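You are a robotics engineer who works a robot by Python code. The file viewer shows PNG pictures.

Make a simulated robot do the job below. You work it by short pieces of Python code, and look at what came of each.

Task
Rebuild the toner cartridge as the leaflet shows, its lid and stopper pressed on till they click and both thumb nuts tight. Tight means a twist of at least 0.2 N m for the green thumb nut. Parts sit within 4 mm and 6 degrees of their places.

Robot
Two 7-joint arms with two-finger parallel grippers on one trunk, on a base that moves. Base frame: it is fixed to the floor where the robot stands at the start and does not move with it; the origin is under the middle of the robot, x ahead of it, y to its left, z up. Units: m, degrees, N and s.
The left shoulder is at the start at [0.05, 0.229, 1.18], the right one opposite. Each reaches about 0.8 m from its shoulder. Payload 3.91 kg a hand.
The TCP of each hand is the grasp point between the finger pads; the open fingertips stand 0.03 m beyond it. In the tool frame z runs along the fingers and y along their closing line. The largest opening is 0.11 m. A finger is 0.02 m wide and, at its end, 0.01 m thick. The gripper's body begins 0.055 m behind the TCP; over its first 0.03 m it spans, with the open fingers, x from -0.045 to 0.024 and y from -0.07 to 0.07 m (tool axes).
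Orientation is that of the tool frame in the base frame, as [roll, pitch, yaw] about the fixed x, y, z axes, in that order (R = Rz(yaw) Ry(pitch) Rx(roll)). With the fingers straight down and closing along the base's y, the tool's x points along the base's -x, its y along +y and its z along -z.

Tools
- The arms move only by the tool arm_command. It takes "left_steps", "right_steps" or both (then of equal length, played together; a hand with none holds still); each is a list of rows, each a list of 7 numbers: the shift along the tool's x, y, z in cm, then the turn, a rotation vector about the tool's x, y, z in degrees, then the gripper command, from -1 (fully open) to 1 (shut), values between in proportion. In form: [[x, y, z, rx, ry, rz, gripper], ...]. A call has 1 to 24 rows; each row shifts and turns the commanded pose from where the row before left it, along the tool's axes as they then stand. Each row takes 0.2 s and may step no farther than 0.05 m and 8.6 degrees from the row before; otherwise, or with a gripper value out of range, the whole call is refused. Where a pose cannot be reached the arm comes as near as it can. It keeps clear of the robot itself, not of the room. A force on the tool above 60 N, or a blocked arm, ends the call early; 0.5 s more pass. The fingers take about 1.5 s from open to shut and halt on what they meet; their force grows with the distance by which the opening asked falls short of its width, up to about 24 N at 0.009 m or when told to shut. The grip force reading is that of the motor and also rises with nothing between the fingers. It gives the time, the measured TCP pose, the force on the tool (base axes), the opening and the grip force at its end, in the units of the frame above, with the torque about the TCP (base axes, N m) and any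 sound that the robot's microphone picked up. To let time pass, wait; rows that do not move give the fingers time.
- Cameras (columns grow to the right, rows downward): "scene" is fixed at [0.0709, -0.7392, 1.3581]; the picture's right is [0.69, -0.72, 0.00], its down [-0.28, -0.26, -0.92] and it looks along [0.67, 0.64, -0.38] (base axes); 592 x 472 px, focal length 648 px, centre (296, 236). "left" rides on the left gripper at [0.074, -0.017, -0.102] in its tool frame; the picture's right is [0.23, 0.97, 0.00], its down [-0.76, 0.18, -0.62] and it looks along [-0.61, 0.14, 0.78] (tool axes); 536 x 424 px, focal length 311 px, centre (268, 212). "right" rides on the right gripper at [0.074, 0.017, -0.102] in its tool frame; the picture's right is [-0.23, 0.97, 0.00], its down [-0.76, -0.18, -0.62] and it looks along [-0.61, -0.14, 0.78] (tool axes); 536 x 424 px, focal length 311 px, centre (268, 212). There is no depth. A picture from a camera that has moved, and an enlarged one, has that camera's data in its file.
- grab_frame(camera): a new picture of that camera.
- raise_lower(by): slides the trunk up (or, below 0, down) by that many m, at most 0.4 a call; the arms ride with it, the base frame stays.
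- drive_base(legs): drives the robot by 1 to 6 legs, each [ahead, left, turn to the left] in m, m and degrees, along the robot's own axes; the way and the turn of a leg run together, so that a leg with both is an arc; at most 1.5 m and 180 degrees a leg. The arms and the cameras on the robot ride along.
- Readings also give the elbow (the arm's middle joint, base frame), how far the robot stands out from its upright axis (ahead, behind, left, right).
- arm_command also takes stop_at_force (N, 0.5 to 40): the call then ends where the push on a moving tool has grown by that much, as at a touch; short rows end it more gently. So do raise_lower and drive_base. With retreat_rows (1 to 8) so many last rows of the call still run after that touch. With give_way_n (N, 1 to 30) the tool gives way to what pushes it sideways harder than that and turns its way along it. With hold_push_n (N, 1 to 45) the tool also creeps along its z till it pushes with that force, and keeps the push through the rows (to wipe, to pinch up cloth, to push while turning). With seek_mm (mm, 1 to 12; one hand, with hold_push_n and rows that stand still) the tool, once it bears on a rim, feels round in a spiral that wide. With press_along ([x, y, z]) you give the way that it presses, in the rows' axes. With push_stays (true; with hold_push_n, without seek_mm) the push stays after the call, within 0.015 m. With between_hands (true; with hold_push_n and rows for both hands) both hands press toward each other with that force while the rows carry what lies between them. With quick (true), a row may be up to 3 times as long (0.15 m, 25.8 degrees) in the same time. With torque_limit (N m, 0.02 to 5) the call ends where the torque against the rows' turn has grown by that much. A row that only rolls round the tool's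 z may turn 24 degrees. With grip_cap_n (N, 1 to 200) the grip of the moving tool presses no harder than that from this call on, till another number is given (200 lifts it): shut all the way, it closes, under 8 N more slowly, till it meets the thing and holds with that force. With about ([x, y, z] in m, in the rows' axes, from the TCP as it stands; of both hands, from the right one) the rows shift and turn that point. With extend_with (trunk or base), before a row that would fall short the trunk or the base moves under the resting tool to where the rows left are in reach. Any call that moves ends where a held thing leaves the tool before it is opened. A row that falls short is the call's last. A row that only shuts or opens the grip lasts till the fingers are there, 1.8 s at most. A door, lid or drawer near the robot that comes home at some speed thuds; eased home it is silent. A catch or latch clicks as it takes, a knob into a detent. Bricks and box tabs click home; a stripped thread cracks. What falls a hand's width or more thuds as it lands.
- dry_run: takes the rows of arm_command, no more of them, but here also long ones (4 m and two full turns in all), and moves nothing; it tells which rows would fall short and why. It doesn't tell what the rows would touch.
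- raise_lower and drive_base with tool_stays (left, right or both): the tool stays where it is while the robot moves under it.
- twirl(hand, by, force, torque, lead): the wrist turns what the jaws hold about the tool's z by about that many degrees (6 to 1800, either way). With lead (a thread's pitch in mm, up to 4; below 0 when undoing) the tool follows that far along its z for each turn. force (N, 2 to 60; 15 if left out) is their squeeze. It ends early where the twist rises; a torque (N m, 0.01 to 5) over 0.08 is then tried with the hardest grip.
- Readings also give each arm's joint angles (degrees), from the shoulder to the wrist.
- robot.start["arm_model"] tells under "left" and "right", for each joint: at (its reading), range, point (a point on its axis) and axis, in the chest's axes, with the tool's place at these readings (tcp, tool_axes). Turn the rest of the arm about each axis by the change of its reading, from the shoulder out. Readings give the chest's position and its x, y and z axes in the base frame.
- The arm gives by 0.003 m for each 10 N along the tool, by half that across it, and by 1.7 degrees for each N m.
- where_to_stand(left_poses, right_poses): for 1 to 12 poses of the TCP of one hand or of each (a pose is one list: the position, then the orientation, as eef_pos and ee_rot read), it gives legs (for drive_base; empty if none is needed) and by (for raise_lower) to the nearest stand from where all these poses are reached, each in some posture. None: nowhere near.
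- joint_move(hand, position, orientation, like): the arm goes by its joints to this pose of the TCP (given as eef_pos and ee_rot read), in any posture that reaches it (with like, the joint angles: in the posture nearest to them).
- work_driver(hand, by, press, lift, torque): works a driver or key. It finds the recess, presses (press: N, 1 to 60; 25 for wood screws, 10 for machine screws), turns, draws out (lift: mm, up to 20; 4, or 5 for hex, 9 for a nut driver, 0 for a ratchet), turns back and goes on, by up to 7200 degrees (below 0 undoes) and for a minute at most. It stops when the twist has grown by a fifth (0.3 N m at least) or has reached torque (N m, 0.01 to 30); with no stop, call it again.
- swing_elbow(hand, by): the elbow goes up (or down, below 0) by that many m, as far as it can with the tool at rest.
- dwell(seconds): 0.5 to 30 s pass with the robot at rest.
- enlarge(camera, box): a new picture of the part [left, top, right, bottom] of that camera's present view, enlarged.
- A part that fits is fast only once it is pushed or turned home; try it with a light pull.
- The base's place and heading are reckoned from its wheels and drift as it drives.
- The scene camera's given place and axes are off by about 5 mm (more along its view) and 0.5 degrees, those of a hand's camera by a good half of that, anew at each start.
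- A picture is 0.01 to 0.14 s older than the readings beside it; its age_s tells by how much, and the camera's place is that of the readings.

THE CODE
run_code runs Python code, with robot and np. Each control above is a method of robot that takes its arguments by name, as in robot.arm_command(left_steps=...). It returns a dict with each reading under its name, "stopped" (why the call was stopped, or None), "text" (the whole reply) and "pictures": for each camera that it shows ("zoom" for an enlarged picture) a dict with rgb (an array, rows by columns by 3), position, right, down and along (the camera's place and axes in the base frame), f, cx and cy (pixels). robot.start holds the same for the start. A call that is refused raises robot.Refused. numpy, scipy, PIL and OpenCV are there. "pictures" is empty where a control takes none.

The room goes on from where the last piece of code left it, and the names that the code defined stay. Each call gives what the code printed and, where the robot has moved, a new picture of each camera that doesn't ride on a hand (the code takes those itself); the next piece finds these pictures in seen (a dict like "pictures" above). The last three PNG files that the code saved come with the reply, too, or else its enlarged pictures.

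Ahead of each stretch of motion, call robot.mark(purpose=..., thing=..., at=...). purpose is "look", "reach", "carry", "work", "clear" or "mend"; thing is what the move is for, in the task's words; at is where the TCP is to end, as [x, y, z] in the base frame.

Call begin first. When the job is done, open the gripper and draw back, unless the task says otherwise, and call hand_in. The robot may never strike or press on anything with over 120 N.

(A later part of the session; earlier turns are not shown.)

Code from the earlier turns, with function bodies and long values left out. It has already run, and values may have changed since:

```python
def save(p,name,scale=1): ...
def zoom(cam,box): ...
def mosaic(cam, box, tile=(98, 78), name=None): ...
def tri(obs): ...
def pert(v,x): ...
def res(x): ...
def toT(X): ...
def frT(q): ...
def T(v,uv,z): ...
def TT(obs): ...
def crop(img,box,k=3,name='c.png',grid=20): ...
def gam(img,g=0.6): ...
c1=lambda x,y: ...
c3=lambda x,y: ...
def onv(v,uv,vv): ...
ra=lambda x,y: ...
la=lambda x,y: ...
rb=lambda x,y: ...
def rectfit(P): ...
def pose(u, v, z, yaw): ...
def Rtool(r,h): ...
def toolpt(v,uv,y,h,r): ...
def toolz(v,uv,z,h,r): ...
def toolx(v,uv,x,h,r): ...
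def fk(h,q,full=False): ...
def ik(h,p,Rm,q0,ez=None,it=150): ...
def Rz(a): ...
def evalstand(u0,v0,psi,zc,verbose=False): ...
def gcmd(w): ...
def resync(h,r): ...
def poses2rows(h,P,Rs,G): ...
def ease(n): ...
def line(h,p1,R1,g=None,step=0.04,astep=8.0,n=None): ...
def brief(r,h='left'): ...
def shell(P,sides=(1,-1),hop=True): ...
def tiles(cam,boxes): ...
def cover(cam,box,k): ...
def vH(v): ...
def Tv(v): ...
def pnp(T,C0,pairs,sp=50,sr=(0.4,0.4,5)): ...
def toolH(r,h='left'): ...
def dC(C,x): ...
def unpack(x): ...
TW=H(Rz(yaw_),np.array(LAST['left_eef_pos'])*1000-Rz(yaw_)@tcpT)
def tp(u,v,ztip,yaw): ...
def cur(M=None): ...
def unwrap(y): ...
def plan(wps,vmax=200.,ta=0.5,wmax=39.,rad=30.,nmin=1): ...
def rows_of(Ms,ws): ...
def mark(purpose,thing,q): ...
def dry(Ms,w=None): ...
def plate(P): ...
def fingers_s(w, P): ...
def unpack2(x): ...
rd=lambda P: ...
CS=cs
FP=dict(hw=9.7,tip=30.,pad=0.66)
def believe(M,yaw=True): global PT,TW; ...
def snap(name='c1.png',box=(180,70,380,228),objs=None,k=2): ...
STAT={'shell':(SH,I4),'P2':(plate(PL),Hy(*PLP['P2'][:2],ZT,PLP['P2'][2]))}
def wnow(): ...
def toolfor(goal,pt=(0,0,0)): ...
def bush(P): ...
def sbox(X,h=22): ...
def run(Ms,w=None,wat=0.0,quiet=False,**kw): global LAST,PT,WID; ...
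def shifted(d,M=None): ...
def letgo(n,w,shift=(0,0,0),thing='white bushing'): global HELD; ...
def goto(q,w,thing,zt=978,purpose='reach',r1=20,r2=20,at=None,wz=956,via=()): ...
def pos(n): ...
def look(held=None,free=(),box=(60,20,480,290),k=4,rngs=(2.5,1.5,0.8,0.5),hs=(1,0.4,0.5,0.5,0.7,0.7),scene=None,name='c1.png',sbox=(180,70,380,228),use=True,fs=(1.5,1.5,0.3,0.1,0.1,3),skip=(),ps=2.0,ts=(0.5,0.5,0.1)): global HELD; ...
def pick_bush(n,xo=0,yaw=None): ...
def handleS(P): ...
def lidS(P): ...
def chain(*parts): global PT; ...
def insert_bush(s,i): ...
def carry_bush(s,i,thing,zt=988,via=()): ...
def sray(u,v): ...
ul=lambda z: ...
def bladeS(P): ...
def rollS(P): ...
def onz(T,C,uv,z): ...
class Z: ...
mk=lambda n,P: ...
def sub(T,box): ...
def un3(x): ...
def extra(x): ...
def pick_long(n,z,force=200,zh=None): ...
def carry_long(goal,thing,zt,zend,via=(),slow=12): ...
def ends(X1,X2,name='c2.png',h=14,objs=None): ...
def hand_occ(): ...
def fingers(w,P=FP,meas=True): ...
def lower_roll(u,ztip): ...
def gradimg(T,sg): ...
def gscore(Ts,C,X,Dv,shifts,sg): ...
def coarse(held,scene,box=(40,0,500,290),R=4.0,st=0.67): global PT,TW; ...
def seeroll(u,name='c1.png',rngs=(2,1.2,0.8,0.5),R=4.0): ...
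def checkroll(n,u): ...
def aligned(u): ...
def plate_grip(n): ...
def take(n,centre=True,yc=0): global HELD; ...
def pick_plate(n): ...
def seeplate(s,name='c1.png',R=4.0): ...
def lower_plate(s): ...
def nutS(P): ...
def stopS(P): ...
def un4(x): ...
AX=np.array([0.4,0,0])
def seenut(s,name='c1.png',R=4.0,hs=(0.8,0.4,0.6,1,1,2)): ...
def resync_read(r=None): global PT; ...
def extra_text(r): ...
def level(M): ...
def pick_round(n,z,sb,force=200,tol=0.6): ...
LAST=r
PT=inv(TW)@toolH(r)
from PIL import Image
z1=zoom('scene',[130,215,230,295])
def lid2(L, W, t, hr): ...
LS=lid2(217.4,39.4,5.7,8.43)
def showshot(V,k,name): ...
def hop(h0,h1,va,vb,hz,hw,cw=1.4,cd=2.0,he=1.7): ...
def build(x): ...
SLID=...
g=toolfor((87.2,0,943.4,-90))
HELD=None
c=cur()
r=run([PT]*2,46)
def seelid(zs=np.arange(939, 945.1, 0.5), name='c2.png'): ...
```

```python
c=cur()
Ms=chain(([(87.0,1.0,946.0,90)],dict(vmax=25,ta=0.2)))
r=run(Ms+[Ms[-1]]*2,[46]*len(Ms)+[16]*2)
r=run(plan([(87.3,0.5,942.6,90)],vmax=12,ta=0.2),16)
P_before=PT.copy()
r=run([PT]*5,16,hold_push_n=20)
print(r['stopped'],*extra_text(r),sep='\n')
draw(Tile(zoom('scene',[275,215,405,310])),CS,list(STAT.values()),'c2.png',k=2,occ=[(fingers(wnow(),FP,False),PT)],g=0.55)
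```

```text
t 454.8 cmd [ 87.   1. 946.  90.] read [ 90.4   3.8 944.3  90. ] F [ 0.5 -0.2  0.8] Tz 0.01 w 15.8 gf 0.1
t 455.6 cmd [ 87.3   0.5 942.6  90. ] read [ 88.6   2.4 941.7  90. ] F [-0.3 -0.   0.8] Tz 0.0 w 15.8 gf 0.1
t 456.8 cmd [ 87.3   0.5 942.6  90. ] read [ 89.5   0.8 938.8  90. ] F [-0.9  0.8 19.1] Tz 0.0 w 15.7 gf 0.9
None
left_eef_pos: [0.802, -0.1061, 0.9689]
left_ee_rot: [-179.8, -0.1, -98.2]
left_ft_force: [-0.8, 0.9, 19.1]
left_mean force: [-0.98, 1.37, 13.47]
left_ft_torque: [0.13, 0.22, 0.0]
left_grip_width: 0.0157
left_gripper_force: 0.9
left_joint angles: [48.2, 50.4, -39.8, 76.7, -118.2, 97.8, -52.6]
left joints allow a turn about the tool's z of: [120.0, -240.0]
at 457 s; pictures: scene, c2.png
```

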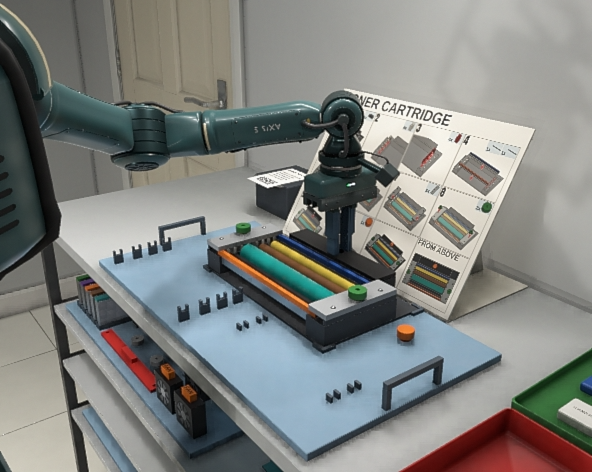

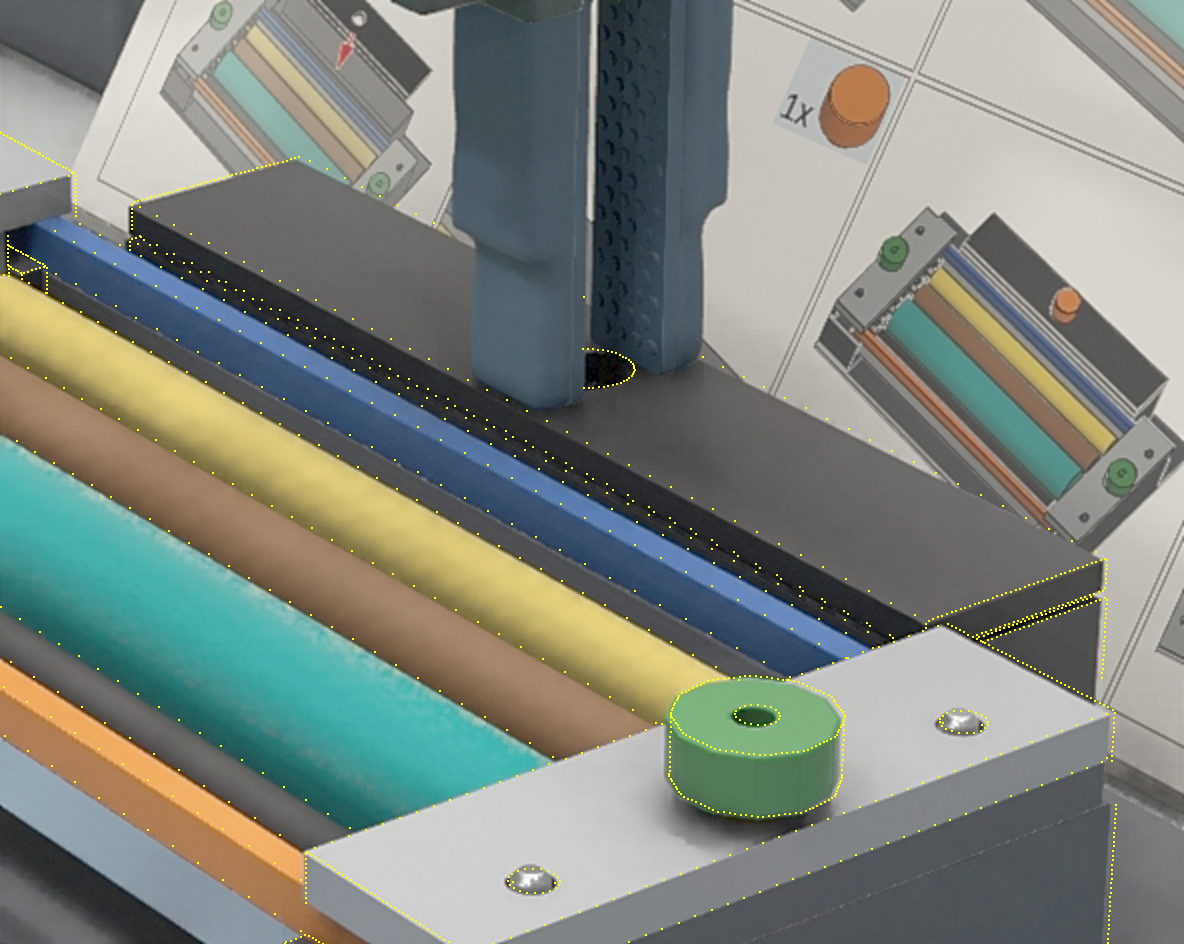

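```python
r=run([PT]*6,16,hold_push_n=32)
print(r['stopped'],*extra_text(r),sep='\n'); print([k for k in r if not k.startswith(('left','right'))])
draw(Tile(zoom('scene',[275,215,405,310])),CS,list(STAT.values()),'c2.png',k=2,occ=[(fingers(wnow(),FP,False),PT)],g=0.55)
```

```text
t 458.2 cmd [ 87.3   0.5 942.6  90. ] read [ 89.2   2.  937.8  90. ] F [-2.8  2.7 32.3] Tz -0.07 w 15.8 gf 1.1 heard: snap
None
left_eef_pos: [0.8018, -0.1049, 0.9679]
left_ee_rot: [-179.8, -0.1, -98.2]
left_ft_force: [-2.4, 3.1, 32.3]
left_mean force: [-2.47, 2.42, 28.88]
left_ft_torque: [0.24, 0.44, -0.07]
left_grip_width: 0.0158
left_gripper_force: 1.1
left_joint angles: [48.2, 50.2, -39.9, 76.3, -118.2, 97.6, -52.8]
left joints allow a turn about the tool's z of: [120.0, -240.0]
heard: snap
['stopped', 'text', 't', 'trunk travel left (down, up)', 'robot x, y, heading', 'stands out', 'chest position', 'chest axes', 'heard', 'pictures']
at 458 s; pictures: scene, c2.png
```

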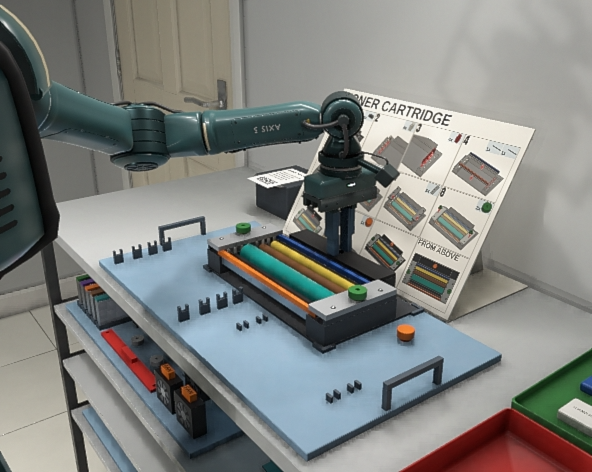

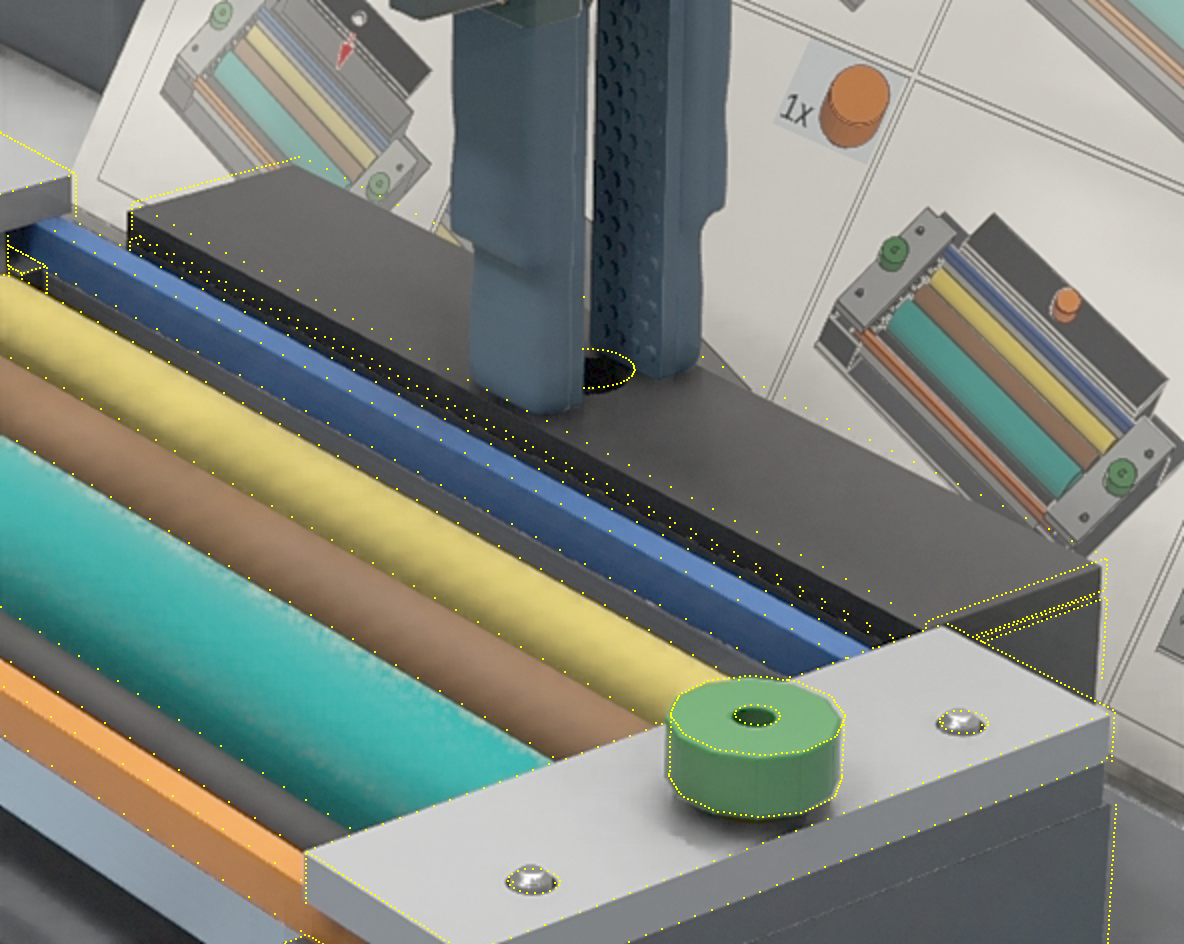

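```python
print(pos('stop'))
b=pos('stop'); mark('clear','hopper lid',(87,0,965))
PT=tp(87.3,0.5,940.4,90)
r=run(plan([(87.3,0.5,966,90)],vmax=60,ta=0.3),[16,16,38,38,38,38][:len(plan([(87.3,0.5,966,90)],vmax=60,ta=0.3))])
cr=cur(inv(TW)@toolH(r)); print(cr)
PT=tp(cr[0]-2.0,cr[1]-1.3,cr[2]+1.0,90)
STAT['lid']=(LS,Hy(87.2,0,939.7,-90))
coarse(None,None,R=3.3)
seelid(np.arange(938.5,942.1,0.5))
```

```text
[  40.06 -199.03  894.2    -0.  ]
t 459.3 cmd [ 87.3   0.5 966.   90. ] read [ 88.9   2.9 944.9  90. ] F [-0.2  0.4 -0.5] Tz 0.02 w 38.2 gf 0.1
[ 88.9207   2.9422 944.9214  89.9525]
coarse [ 0.  -1.3  0. ] 2.12
z search 939.5 [0.62 0.8  1.   0.89 0.69 0.49 0.38 0.32]
tool [ 87.05   0.03 946.51  89.93] d [ 0.08 -0.32  0.54  0.01 -0.18 -0.07] sd [0.08 0.25 0.28] tray [ 0. -0. -0.] [{'blue': (50, 0.1), 'orange': (29, 0.06), 'black': (16, 0.22), 'drum': (41, 0.13), 'brown': (38, 0.1), 'yellow': (34, 0.04), 'lid': (65, 0.06)}, {'shell': (113, 0.11), 'W4': (25, 0.13), 'blue': (103, 0.05), 'orange': (40, 0.01), 'black': (22, 0.05), 'drum': (32, 0.04), 'brown': (38, 0.07), 'yellow': (50, 0.03), 'P1': (22, 0.09), 'P2': (105, 0.17), 'n1': (105, 0.11), 'lid': (197, 0.07)}]
lid [ 87.28   0.34 939.65  -0.34   0.14 -89.94]
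at 459 s; pictures: scene, c1.png, c2.png
```

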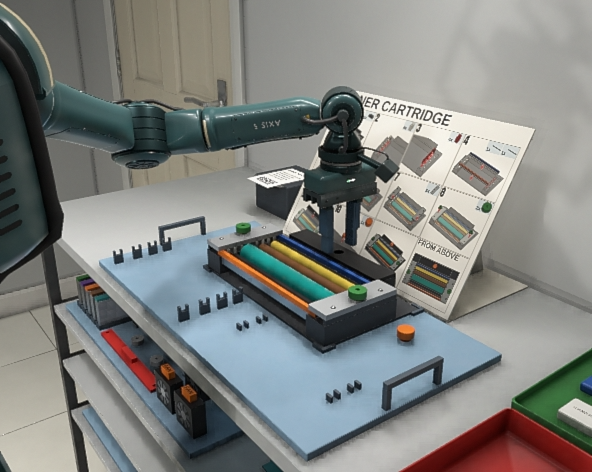

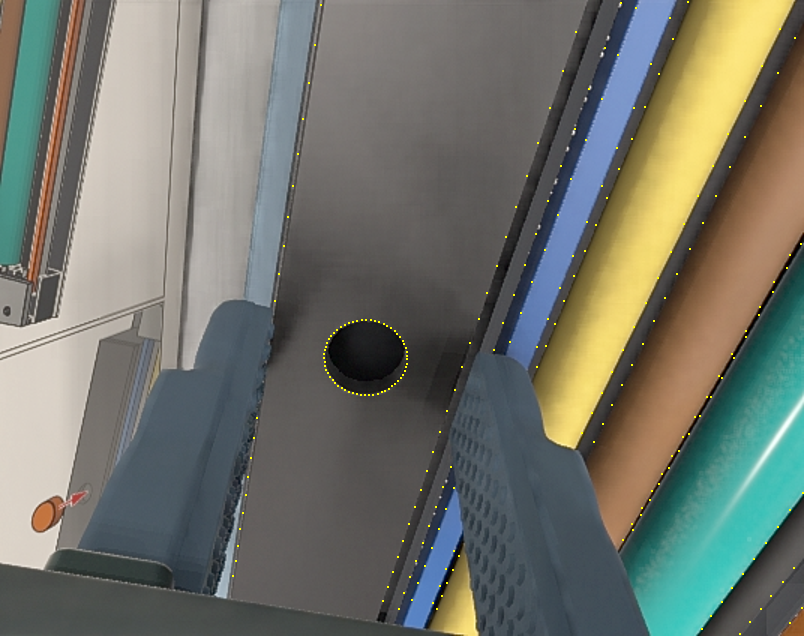

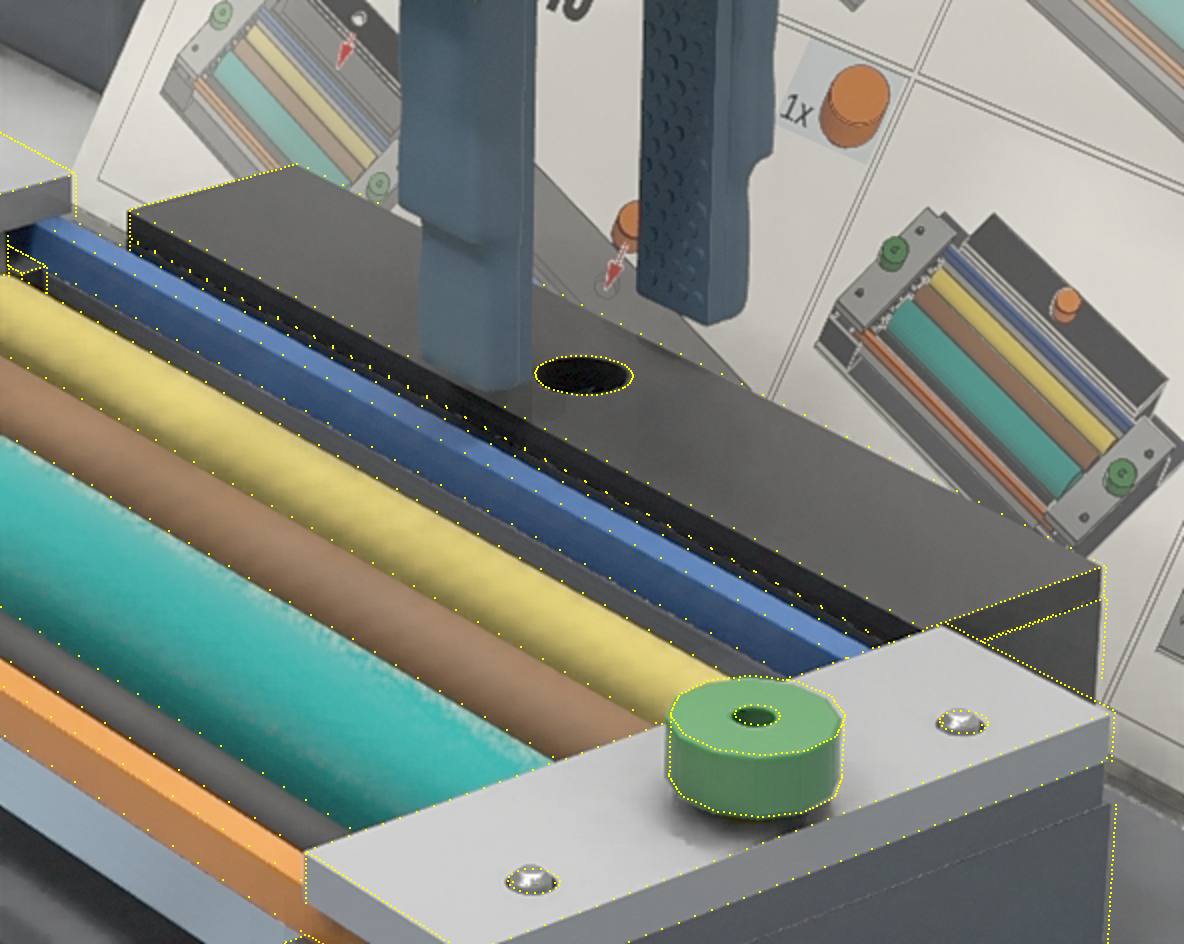

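```python
b=pos('stop'); STAT['stop']=(STAT['stop'][0],Hy(b[0],b[1],b[2],90)); print(AX)
mark('reach','orange stopper',(b[0],b[1],903))
c=cur()
Ms=plan([(c[0],c[1],974,90,14),(b[0]+8,b[1]+2,974,90,18),(b[0],b[1],935,90,10),(b[0],b[1],917,90)],vmax=160,ta=0.5)
for M in Ms: print(np.round(cur(M),1))
dry(Ms)
Image.fromarray(z1['rgb']).save('c1.png')
```

```text
[0.4 0.  0. ]
[ 87.1   0.  952.3  89.9]
[ 86.4  -3.1 968.7  90. ]
[ 81.4 -28.7 974.   90. ]
[ 75.8 -56.9 974.   90. ]
[ 70.2 -85.1 974.   90. ]
[  64.6 -113.3  974.    90. ]
[  59.  -141.6  974.    90. ]
[  53.5 -169.8  974.    90. ]
[  46.9 -195.   966.2   90. ]
[  41.2 -198.7  940.    90. ]
[  40.1 -199.   922.8   90. ]
[  40.1 -199.   917.    90. ]
12 every row is in reach
at 459 s; pictures: scene, c1.png
```

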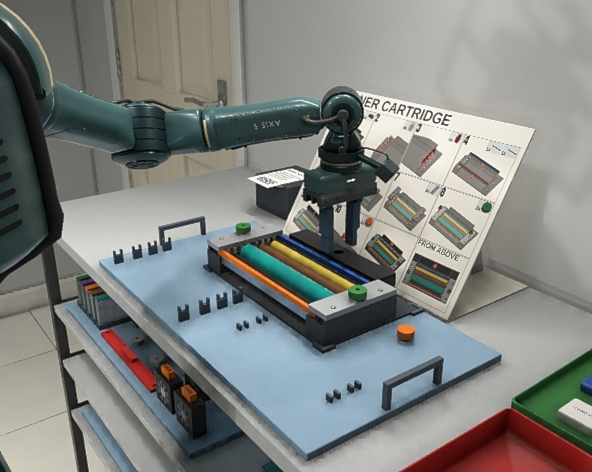

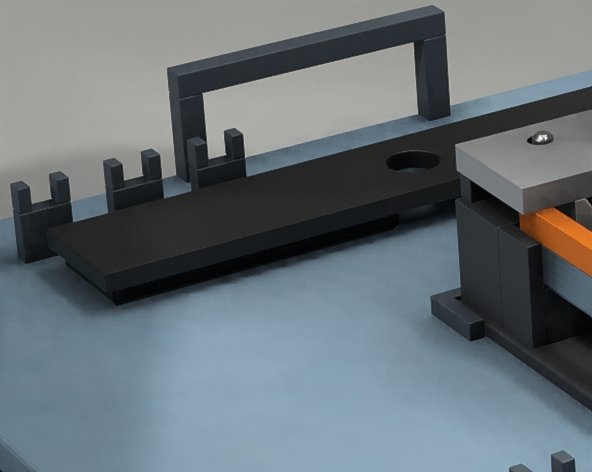

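```python
r=run(Ms,38)
coarse(None,None,R=4.0)
SST=[345,285,435,357]
look(free=['stop'],scene=SST,rngs=(2,1.2,0.8,0.5),box=(40,0,500,290),sbox=(110,0,450,270),fs=(1,1,.3,.1,.1,.1),ts=(.2,.2,.03))
draw(Tile(zoom('scene',[370,295,440,351])),CS,list(STAT.values()),'c2.png',k=2,occ=[(fingers(wnow(),FP,False),PT)],g=0.7)
print(STAT['stop'][0])
```

```text
t 462.1 cmd [  40.1 -199.   917.    90. ] read [  41.9 -198.1  917.1   89.9] F [ 0.1 -0.1  1.4] Tz -0.02 w 38.2 gf 0.1
coarse [1.4 0.7 1.4] 3.34
tool [  41.67 -197.92  918.34   90.17] d [ 0.25  0.42 -0.02  0.01 -0.04  0.17] sd [0.25 0.27 0.26] tray [0.01 0.01 0.  ] [{'shell': (45, 0.01), 'stop': (67, 0.07), 'P2': (2, 0.06)}, {'shell': (24, 0.02), 'blue': (3, 0.2), 'brown': (3, 0.03), 'yellow': (3, 0.16), 'stop': (66, 0.12), 'P2': (53, 0.1), 'n1': (105, 0.04)}]
stop [  40.08 -198.7   894.29    0.     -0.     90.  ]
{'edges': [], 'boxes': [], 'cyls': [((0, 0, np.float64(6.71835100016447)), (0, 0, np.float64(15.871891760329166)), np.float64(11.914235597115896)), ((0, 0, 0.8), (0, 0, np.float64(6.01835100016447)), np.float64(7.161932268038439))], 'circs': [((0, 0, np.float64(16.571891760329166)), np.float64(11.614235597115895), 2), ((0, 0, np.float64(6.21835100016447)), np.float64(11.714235597115897), 2), ((0, 0, 0.2), np.float64(6.861932268038439), 2)], 'occ': []}
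at 462 s; pictures: scene, c1.png, c2.png
```

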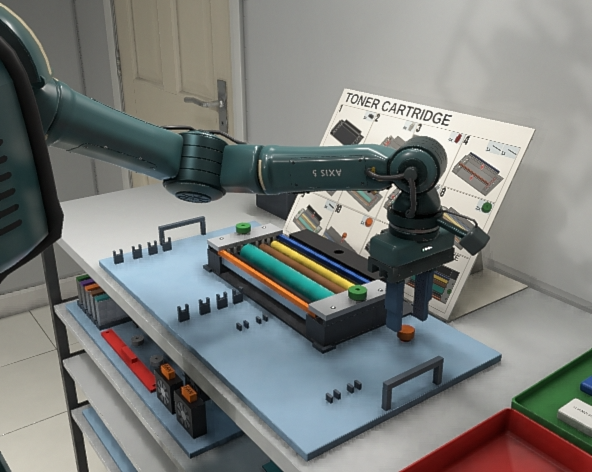

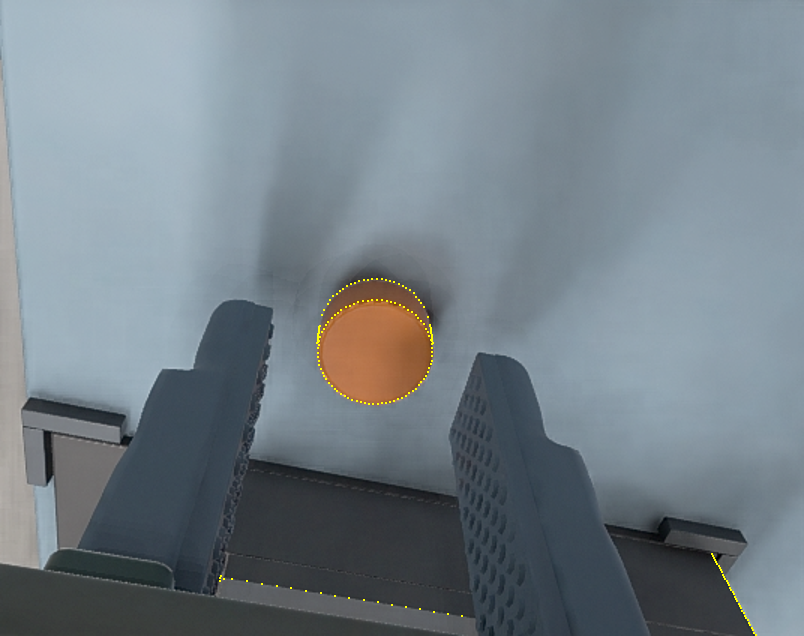

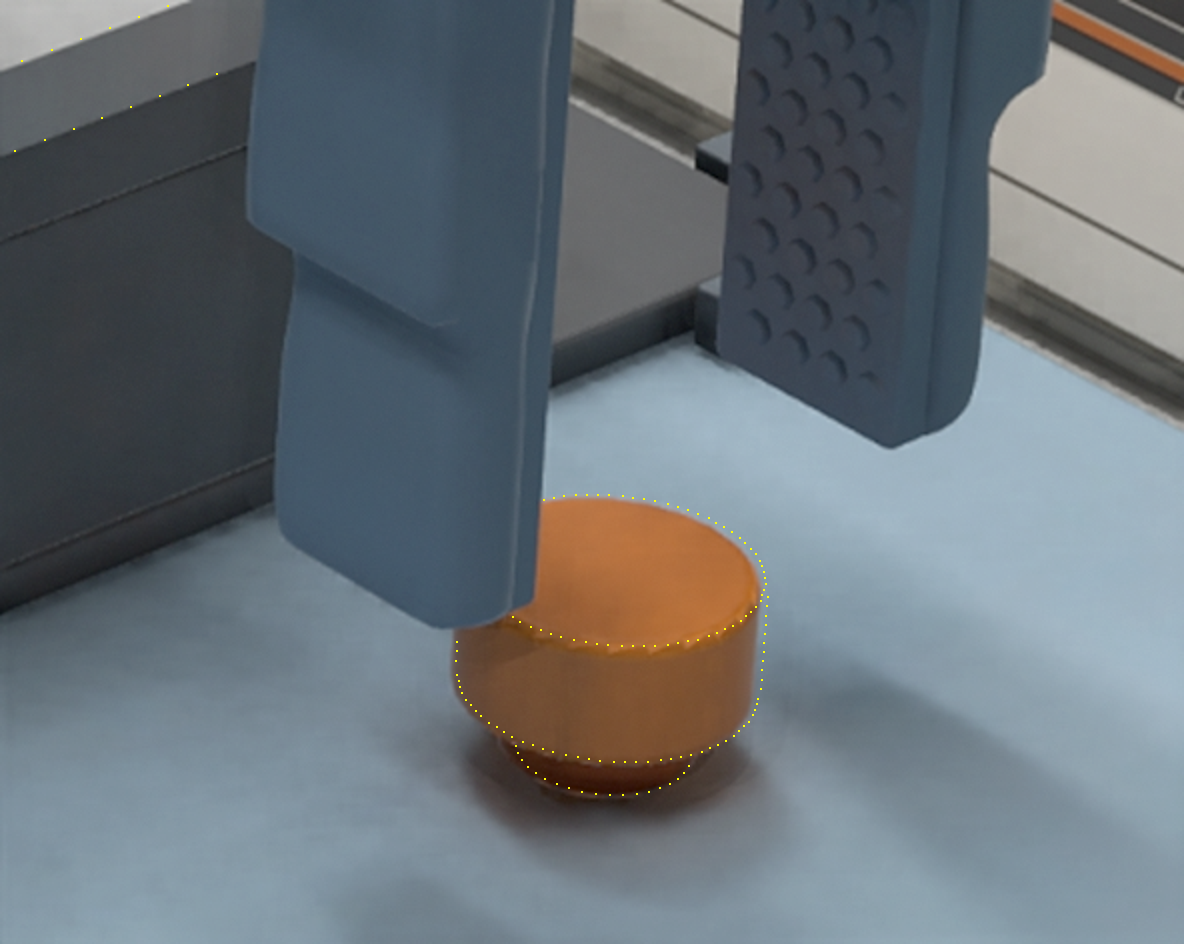

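```python
ok=pick_round('stop',903.2,SST); print(ok)
look(HELD,scene=SST,hs=(.8,.4,.6,1,1,.1),rngs=(2,1.2,0.8,0.5),box=(40,0,500,290),sbox=(150,40,410,246),ts=(.1,.1,.02)); print(xH(HELD[1]).round(2))
draw(Tile(zoom('scene',[370,295,440,351])),CS,list(STAT.values())+[(HELD[0],PT@HELD[1])],'c2.png',k=2,occ=[(fingers(wnow(),FP,False),PT)],g=0.7)
```

```text
t 463.5 cmd [  40.1 -198.3  903.2   90. ] read [  41.8 -197.1  903.    90.2] F [ 0.5 -0.6  0.1] Tz 0.02 w 38.2 gf 0.0
tool [  39.17 -197.87  903.88   90.12] d [-0.91  0.43  0.68  0.    0.    0.12] sd [0.25 0.33 0.53] tray [ 0. -0.  0.] [{'shell': (17, 0.01), 'stop': (67, 0.07)}, {'shell': (23, 0.02), 'brown': (2, 0.02), 'yellow': (2, 0.15), 'stop': (61, 0.07), 'P2': (23, 0.07), 'n1': (85, 0.04)}]
stop [  40.15 -198.78  894.32    0.     -0.     90.06]
off [ 0.51 -0.98  0.  ]
t 464.3 cmd [  40.2 -198.4  903.9   90.1] read [  41.8 -196.7  903.5   90.3] F [-0.2  0.5 -0.4] Tz 0.03 w 22.7 gf 24.0
True
tool [  39.85 -198.59  903.92   90.14] d [-0.3  -0.21  0.04 -0.    0.    0.02] sd [0.44 0.4  0.48] tray [-0.  0.  0.] [{'shell': (16, 0.01), 'held': (56, 0.09)}, {'shell': (26, 0.02), 'brown': (2, 0.02), 'yellow': (2, 0.15), 'P2': (24, 0.07), 'n1': (85, 0.04), 'held': (46, 0.1)}]
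held [  39.91 -198.78  894.61    0.09   -0.33   90.14] d [ 0.21 -0.06  0.26  0.09 -0.34 -0.  ] sd [0.26 0.16 0.41 0.62 0.57 0.1 ]
[  0.19  -0.06  39.31  -0.   179.67  -0.14]
at 464 s; pictures: scene, c1.png, c2.png
```

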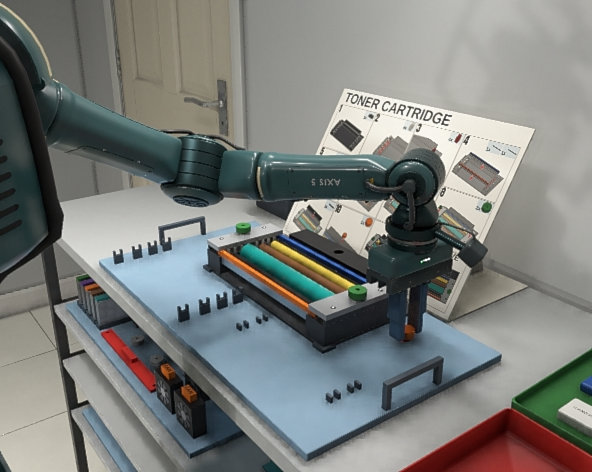

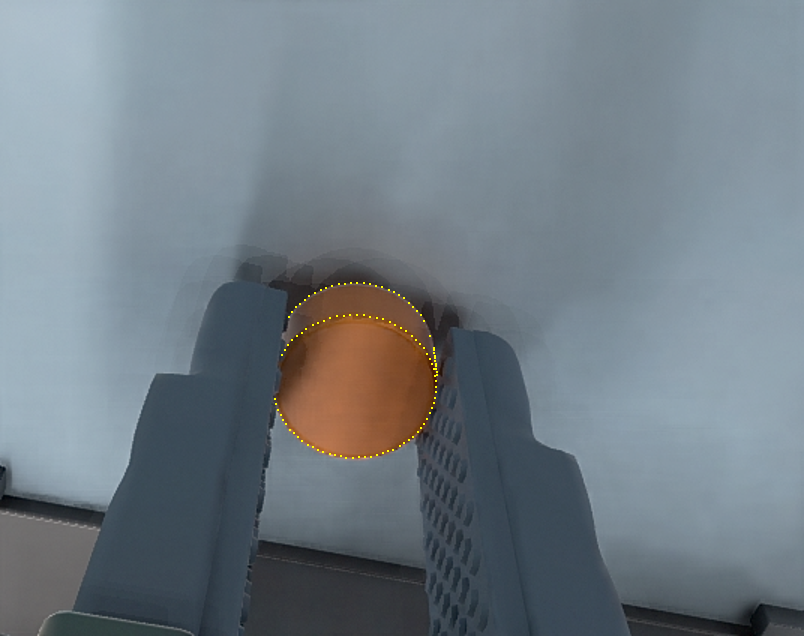

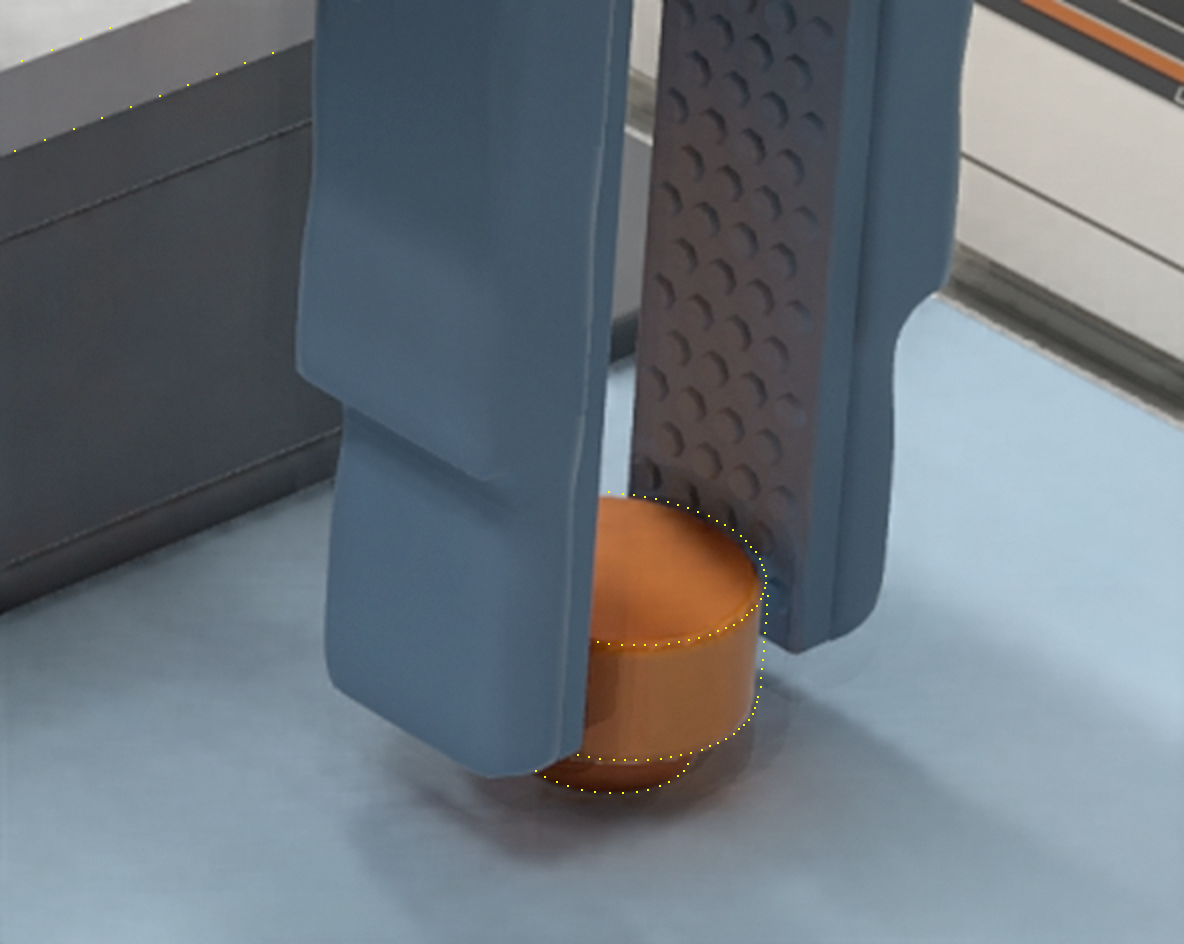

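```python
hl=pos('lid'); c=cur(); g=toolfor((hl[0],hl[1],945.0,90)); print(g)
mark('carry','orange stopper',(g[0],g[1],943))
Ms=plan([(c[0],c[1],977,c[3],20),(g[0],g[1],975,g[3],16),g],vmax=150,ta=0.6)
for M in Ms: print(np.round(cur(M),1))
r=run(Ms)
def seestop(R=4.0):
    sb=[300,225,380,289]; coarse(HELD,sb,R=R)
    look(HELD,scene=SLID,hs=(.6,.3,.6,1,1,.1),rngs=(1.5,1.0,0.7,0.5),box=(40,0,500,290),sbox=(150,40,410,246),ts=(.1,.1,.02)); print(xH(HELD[1]).round(2)); print('lid',pos('lid'))
    draw(Tile(zoom('scene',[312,228,366,271])),CS,list(STAT.values())+[(HELD[0],PT@HELD[1])],'c2.png',k=2,occ=[(fingers(wnow(),FP,False),PT)],g=0.6)
seestop()
```

```text
[ 87.2197   0.5257 954.3097  89.9958]
[  39.8 -198.6  908.6   90.1]
[  39.8 -198.6  922.8   90.1]
[  39.8 -198.6  946.4   90.1]
[  41.6 -191.1  972.    90.1]
[  48.  -164.3  976.7   90.1]
[  54.6 -136.8  976.4   90.1]
[  61.1 -109.2  976.1   90.1]
[ 67.7 -81.7 975.8  90.1]
[ 74.2 -54.1 975.5  90. ]
[ 80.8 -26.6 975.3  90. ]
[ 86.1  -4.3 971.8  90. ]
[ 87.2   0.5 959.   90. ]
[ 87.2   0.5 954.3  90. ]
t 467.2 cmd [ 87.2   0.5 954.3  90. ] read [ 89.6   0.6 954.3  90.3] F [-0.2 -0.4  0.2] Tz 0.03 w 22.7 gf 23.9
coarse [ 1.4 -1.3 -1.3] 2.42
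tool [ 88.35  -1.33 953.06  90.  ] d [-0.23 -0.54  0.07  0.11 -0.14  0.  ] sd [0.08 0.27 0.24] tray [ 0. -0.  0.] [{'shell': (1, 0.17), 'blue': (42, 0.13), 'orange': (35, 0.07), 'black': (18, 0.04), 'drum': (49, 0.13), 'brown': (46, 0.13), 'yellow': (35, 0.02), 'lid': (29, 0.02), 'held': (56, 0.08)}, {'shell': (113, 0.11), 'W4': (25, 0.14), 'blue': (103, 0.05), 'orange': (40, 0.02), 'black': (22, 0.06), 'drum': (32, 0.04), 'brown': (38, 0.08), 'yellow': (50, 0.03), 'P1': (22, 0.08), 'P2': (105, 0.18), 'n1': (105, 0.11), 'lid': (194, 0.06), 'held': (51, 0.12)}]
held [ 88.63  -1.59 944.26   0.03  -0.58  90.  ] d [-0.14 -0.11  0.51  0.08 -0.14 -0.  ] sd [0.19 0.15 0.26 0.6  0.55 0.1 ]
[  0.26  -0.27  38.8    0.   179.42  -0.04]
lid [ 87.28   0.34 939.65 -89.94]
at 467 s; pictures: scene, c1.png, c2.png
```

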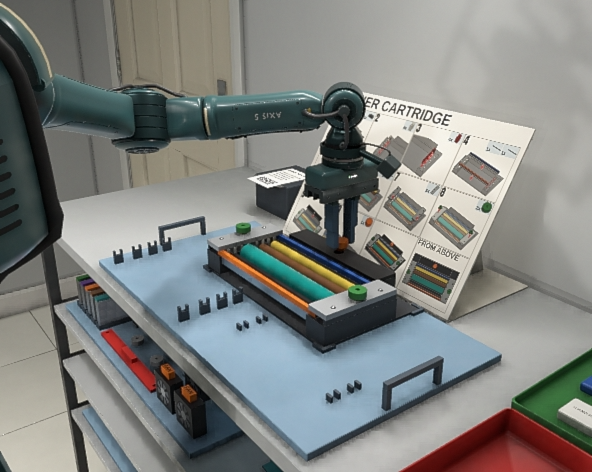

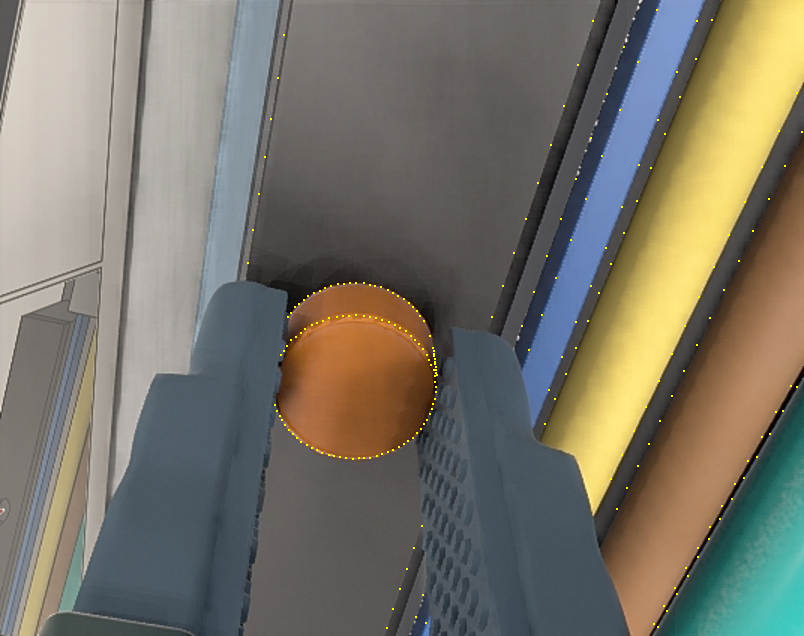

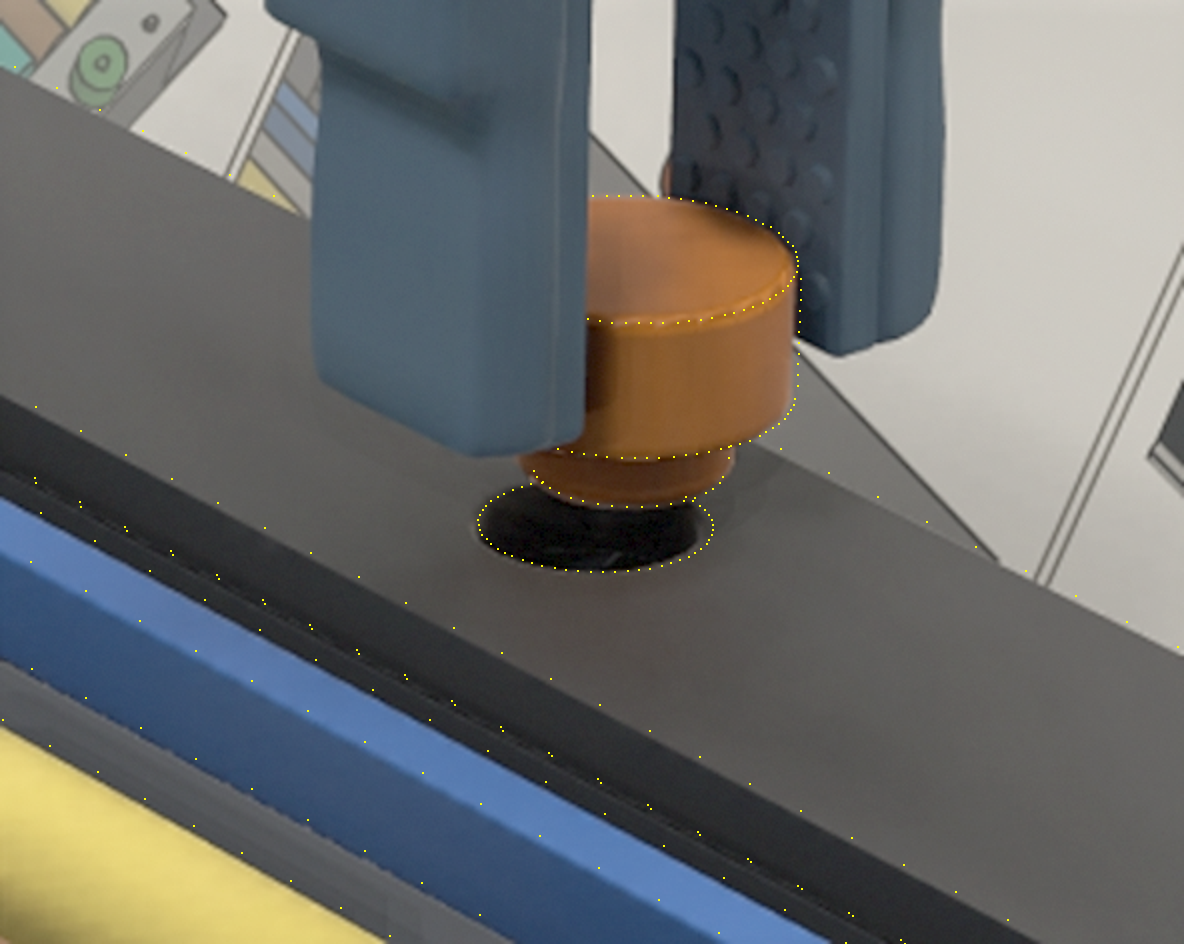

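```python
g=toolfor((hl[0],hl[1],942.0,90)); g2=toolfor((hl[0],hl[1],934.3,90))
r=run(plan([(*g,1.0),g2],vmax=7,ta=0.3),stop_at_force=4); seestop(2.7)
```

```text
t 469.5 cmd [ 87.    0.6 943.1  90. ] read [ 88.8   2.  943.6  90.2] F [-0.6  0.8  0.8] Tz -0.02 w 22.7 gf 23.8
coarse [-0.   0.6 -0. ] 1.95
tool [ 87.17   0.64 943.58  90.  ] d [ 0.19 -0.6   0.5   0.04 -0.13  0.  ] sd [0.07 0.24 0.23] tray [0. 0. 0.] [{'blue': (38, 0.12), 'orange': (26, 0.04), 'black': (15, 0.06), 'drum': (44, 0.14), 'brown': (44, 0.11), 'yellow': (33, 0.02), 'lid': (27, 0.02), 'held': (56, 0.05)}, {'shell': (113, 0.11), 'W4': (25, 0.13), 'blue': (103, 0.05), 'orange': (40, 0.02), 'black': (22, 0.06), 'drum': (32, 0.04), 'brown': (38, 0.07), 'yellow': (50, 0.03), 'P1': (20, 0.09), 'P2': (105, 0.17), 'n1': (105, 0.11), 'lid': (180, 0.06), 'held': (41, 0.07)}]
held [ 87.45   0.2  935.09  -0.08  -0.65  90.  ] d [-0.21  0.08  0.31  0.03 -0.03 -0.  ] sd [0.18 0.14 0.25 0.58 0.55 0.1 ]
[  0.44  -0.28  38.49   0.   179.35   0.12]
lid [ 87.28   0.34 939.65 -89.94]
at 469 s; pictures: scene, c1.png, c2.png
```

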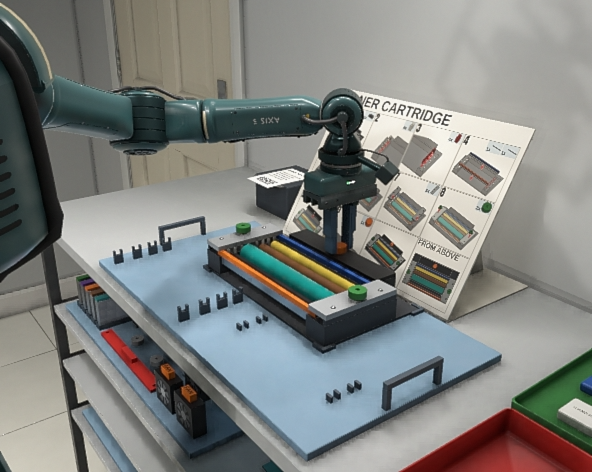

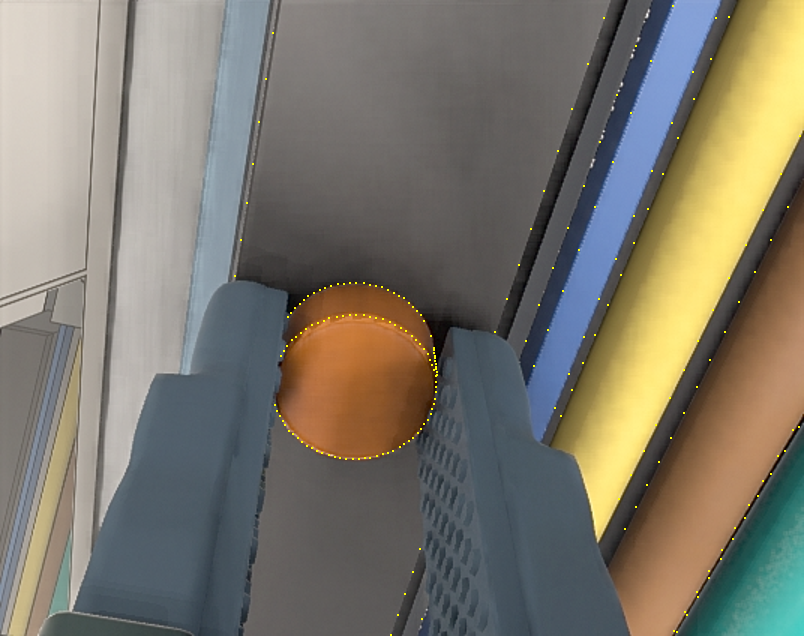

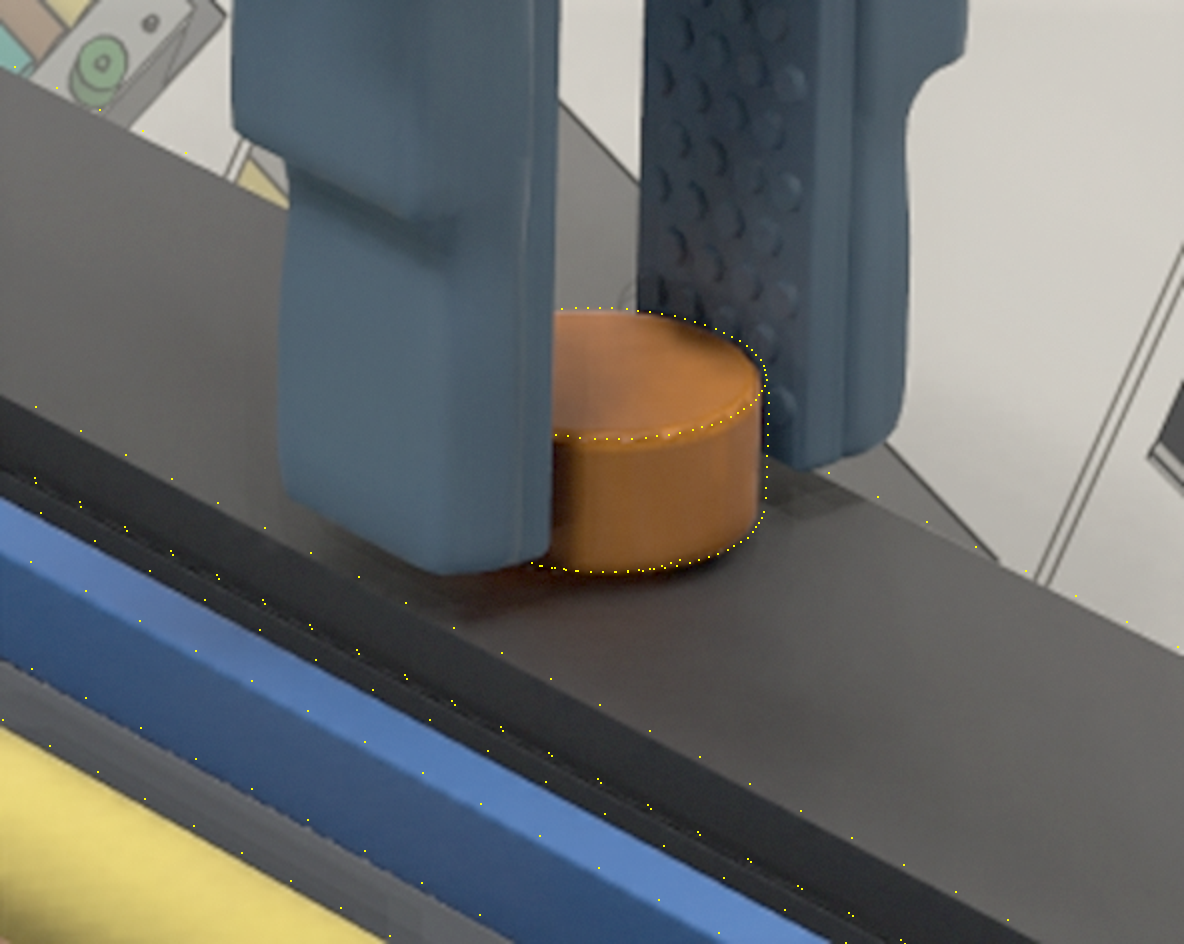

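```python
c=cur(); mark('work','orange stopper',(c[0],c[1],c[2]-1.5))
z_read0=cur(inv(TW)@toolH(LAST))[2]
r=run([PT]*6,0,hold_push_n=20)
print(r['stopped'],*extra_text(r),sep='\n')
PT=shifted((0,0,-1.2))
seestop(2.0)
```

```text
t 470.8 cmd [ 87.2   0.6 943.6  90. ] read [ 89.4   1.6 942.6  90.3] F [-4.1  3.2 21.4] Tz -0.01 w 22.6 gf 23.7 heard: snap
None
left_eef_pos: [0.8015, -0.1034, 0.9708]
left_ee_rot: [-179.6, -0.1, -98.1]
left_ft_force: [-3.6, 3.8, 21.4]
left_mean force: [-1.85, 2.14, 14.81]
left_ft_torque: [0.12, 0.11, -0.01]
left_grip_width: 0.0226
left_gripper_force: 23.7
left_joint angles: [53.1, 53.7, -49.3, 77.1, -112.5, 93.9, -50.3]
left joints allow a turn about the tool's z of: [120.0, -240.0]
heard: snap
coarse [ 0.   1.3 -0.7] 1.78
tool [ 87.02   1.41 941.99  90.08] d [-0.16 -0.58  0.27 -0.01 -0.3   0.08] sd [0.09 0.24 0.25] tray [ 0.  0. -0.] [{'blue': (37, 0.15), 'orange': (25, 0.09), 'black': (14, 0.08), 'drum': (43, 0.15), 'brown': (43, 0.08), 'yellow': (34, 0.04), 'lid': (25, 0.07), 'held': (55, 0.08)}, {'shell': (114, 0.1), 'W4': (25, 0.12), 'blue': (103, 0.05), 'orange': (40, 0.02), 'black': (22, 0.05), 'drum': (32, 0.04), 'brown': (38, 0.08), 'yellow': (50, 0.02), 'P1': (21, 0.09), 'P2': (105, 0.18), 'n1': (105, 0.1), 'lid': (174, 0.06), 'held': (42, 0.07)}]
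held [ 87.46   0.8  933.9   -0.07  -0.94  90.08] d [-0.16  0.04  0.4   0.3  -0.3  -0.  ] sd [0.19 0.15 0.27 0.59 0.55 0.1 ]
[  0.61  -0.44  38.09   0.01 179.06   0.11]
lid [ 87.28   0.34 939.65 -89.94]
at 471 s; pictures: scene, c1.png, c2.png
```

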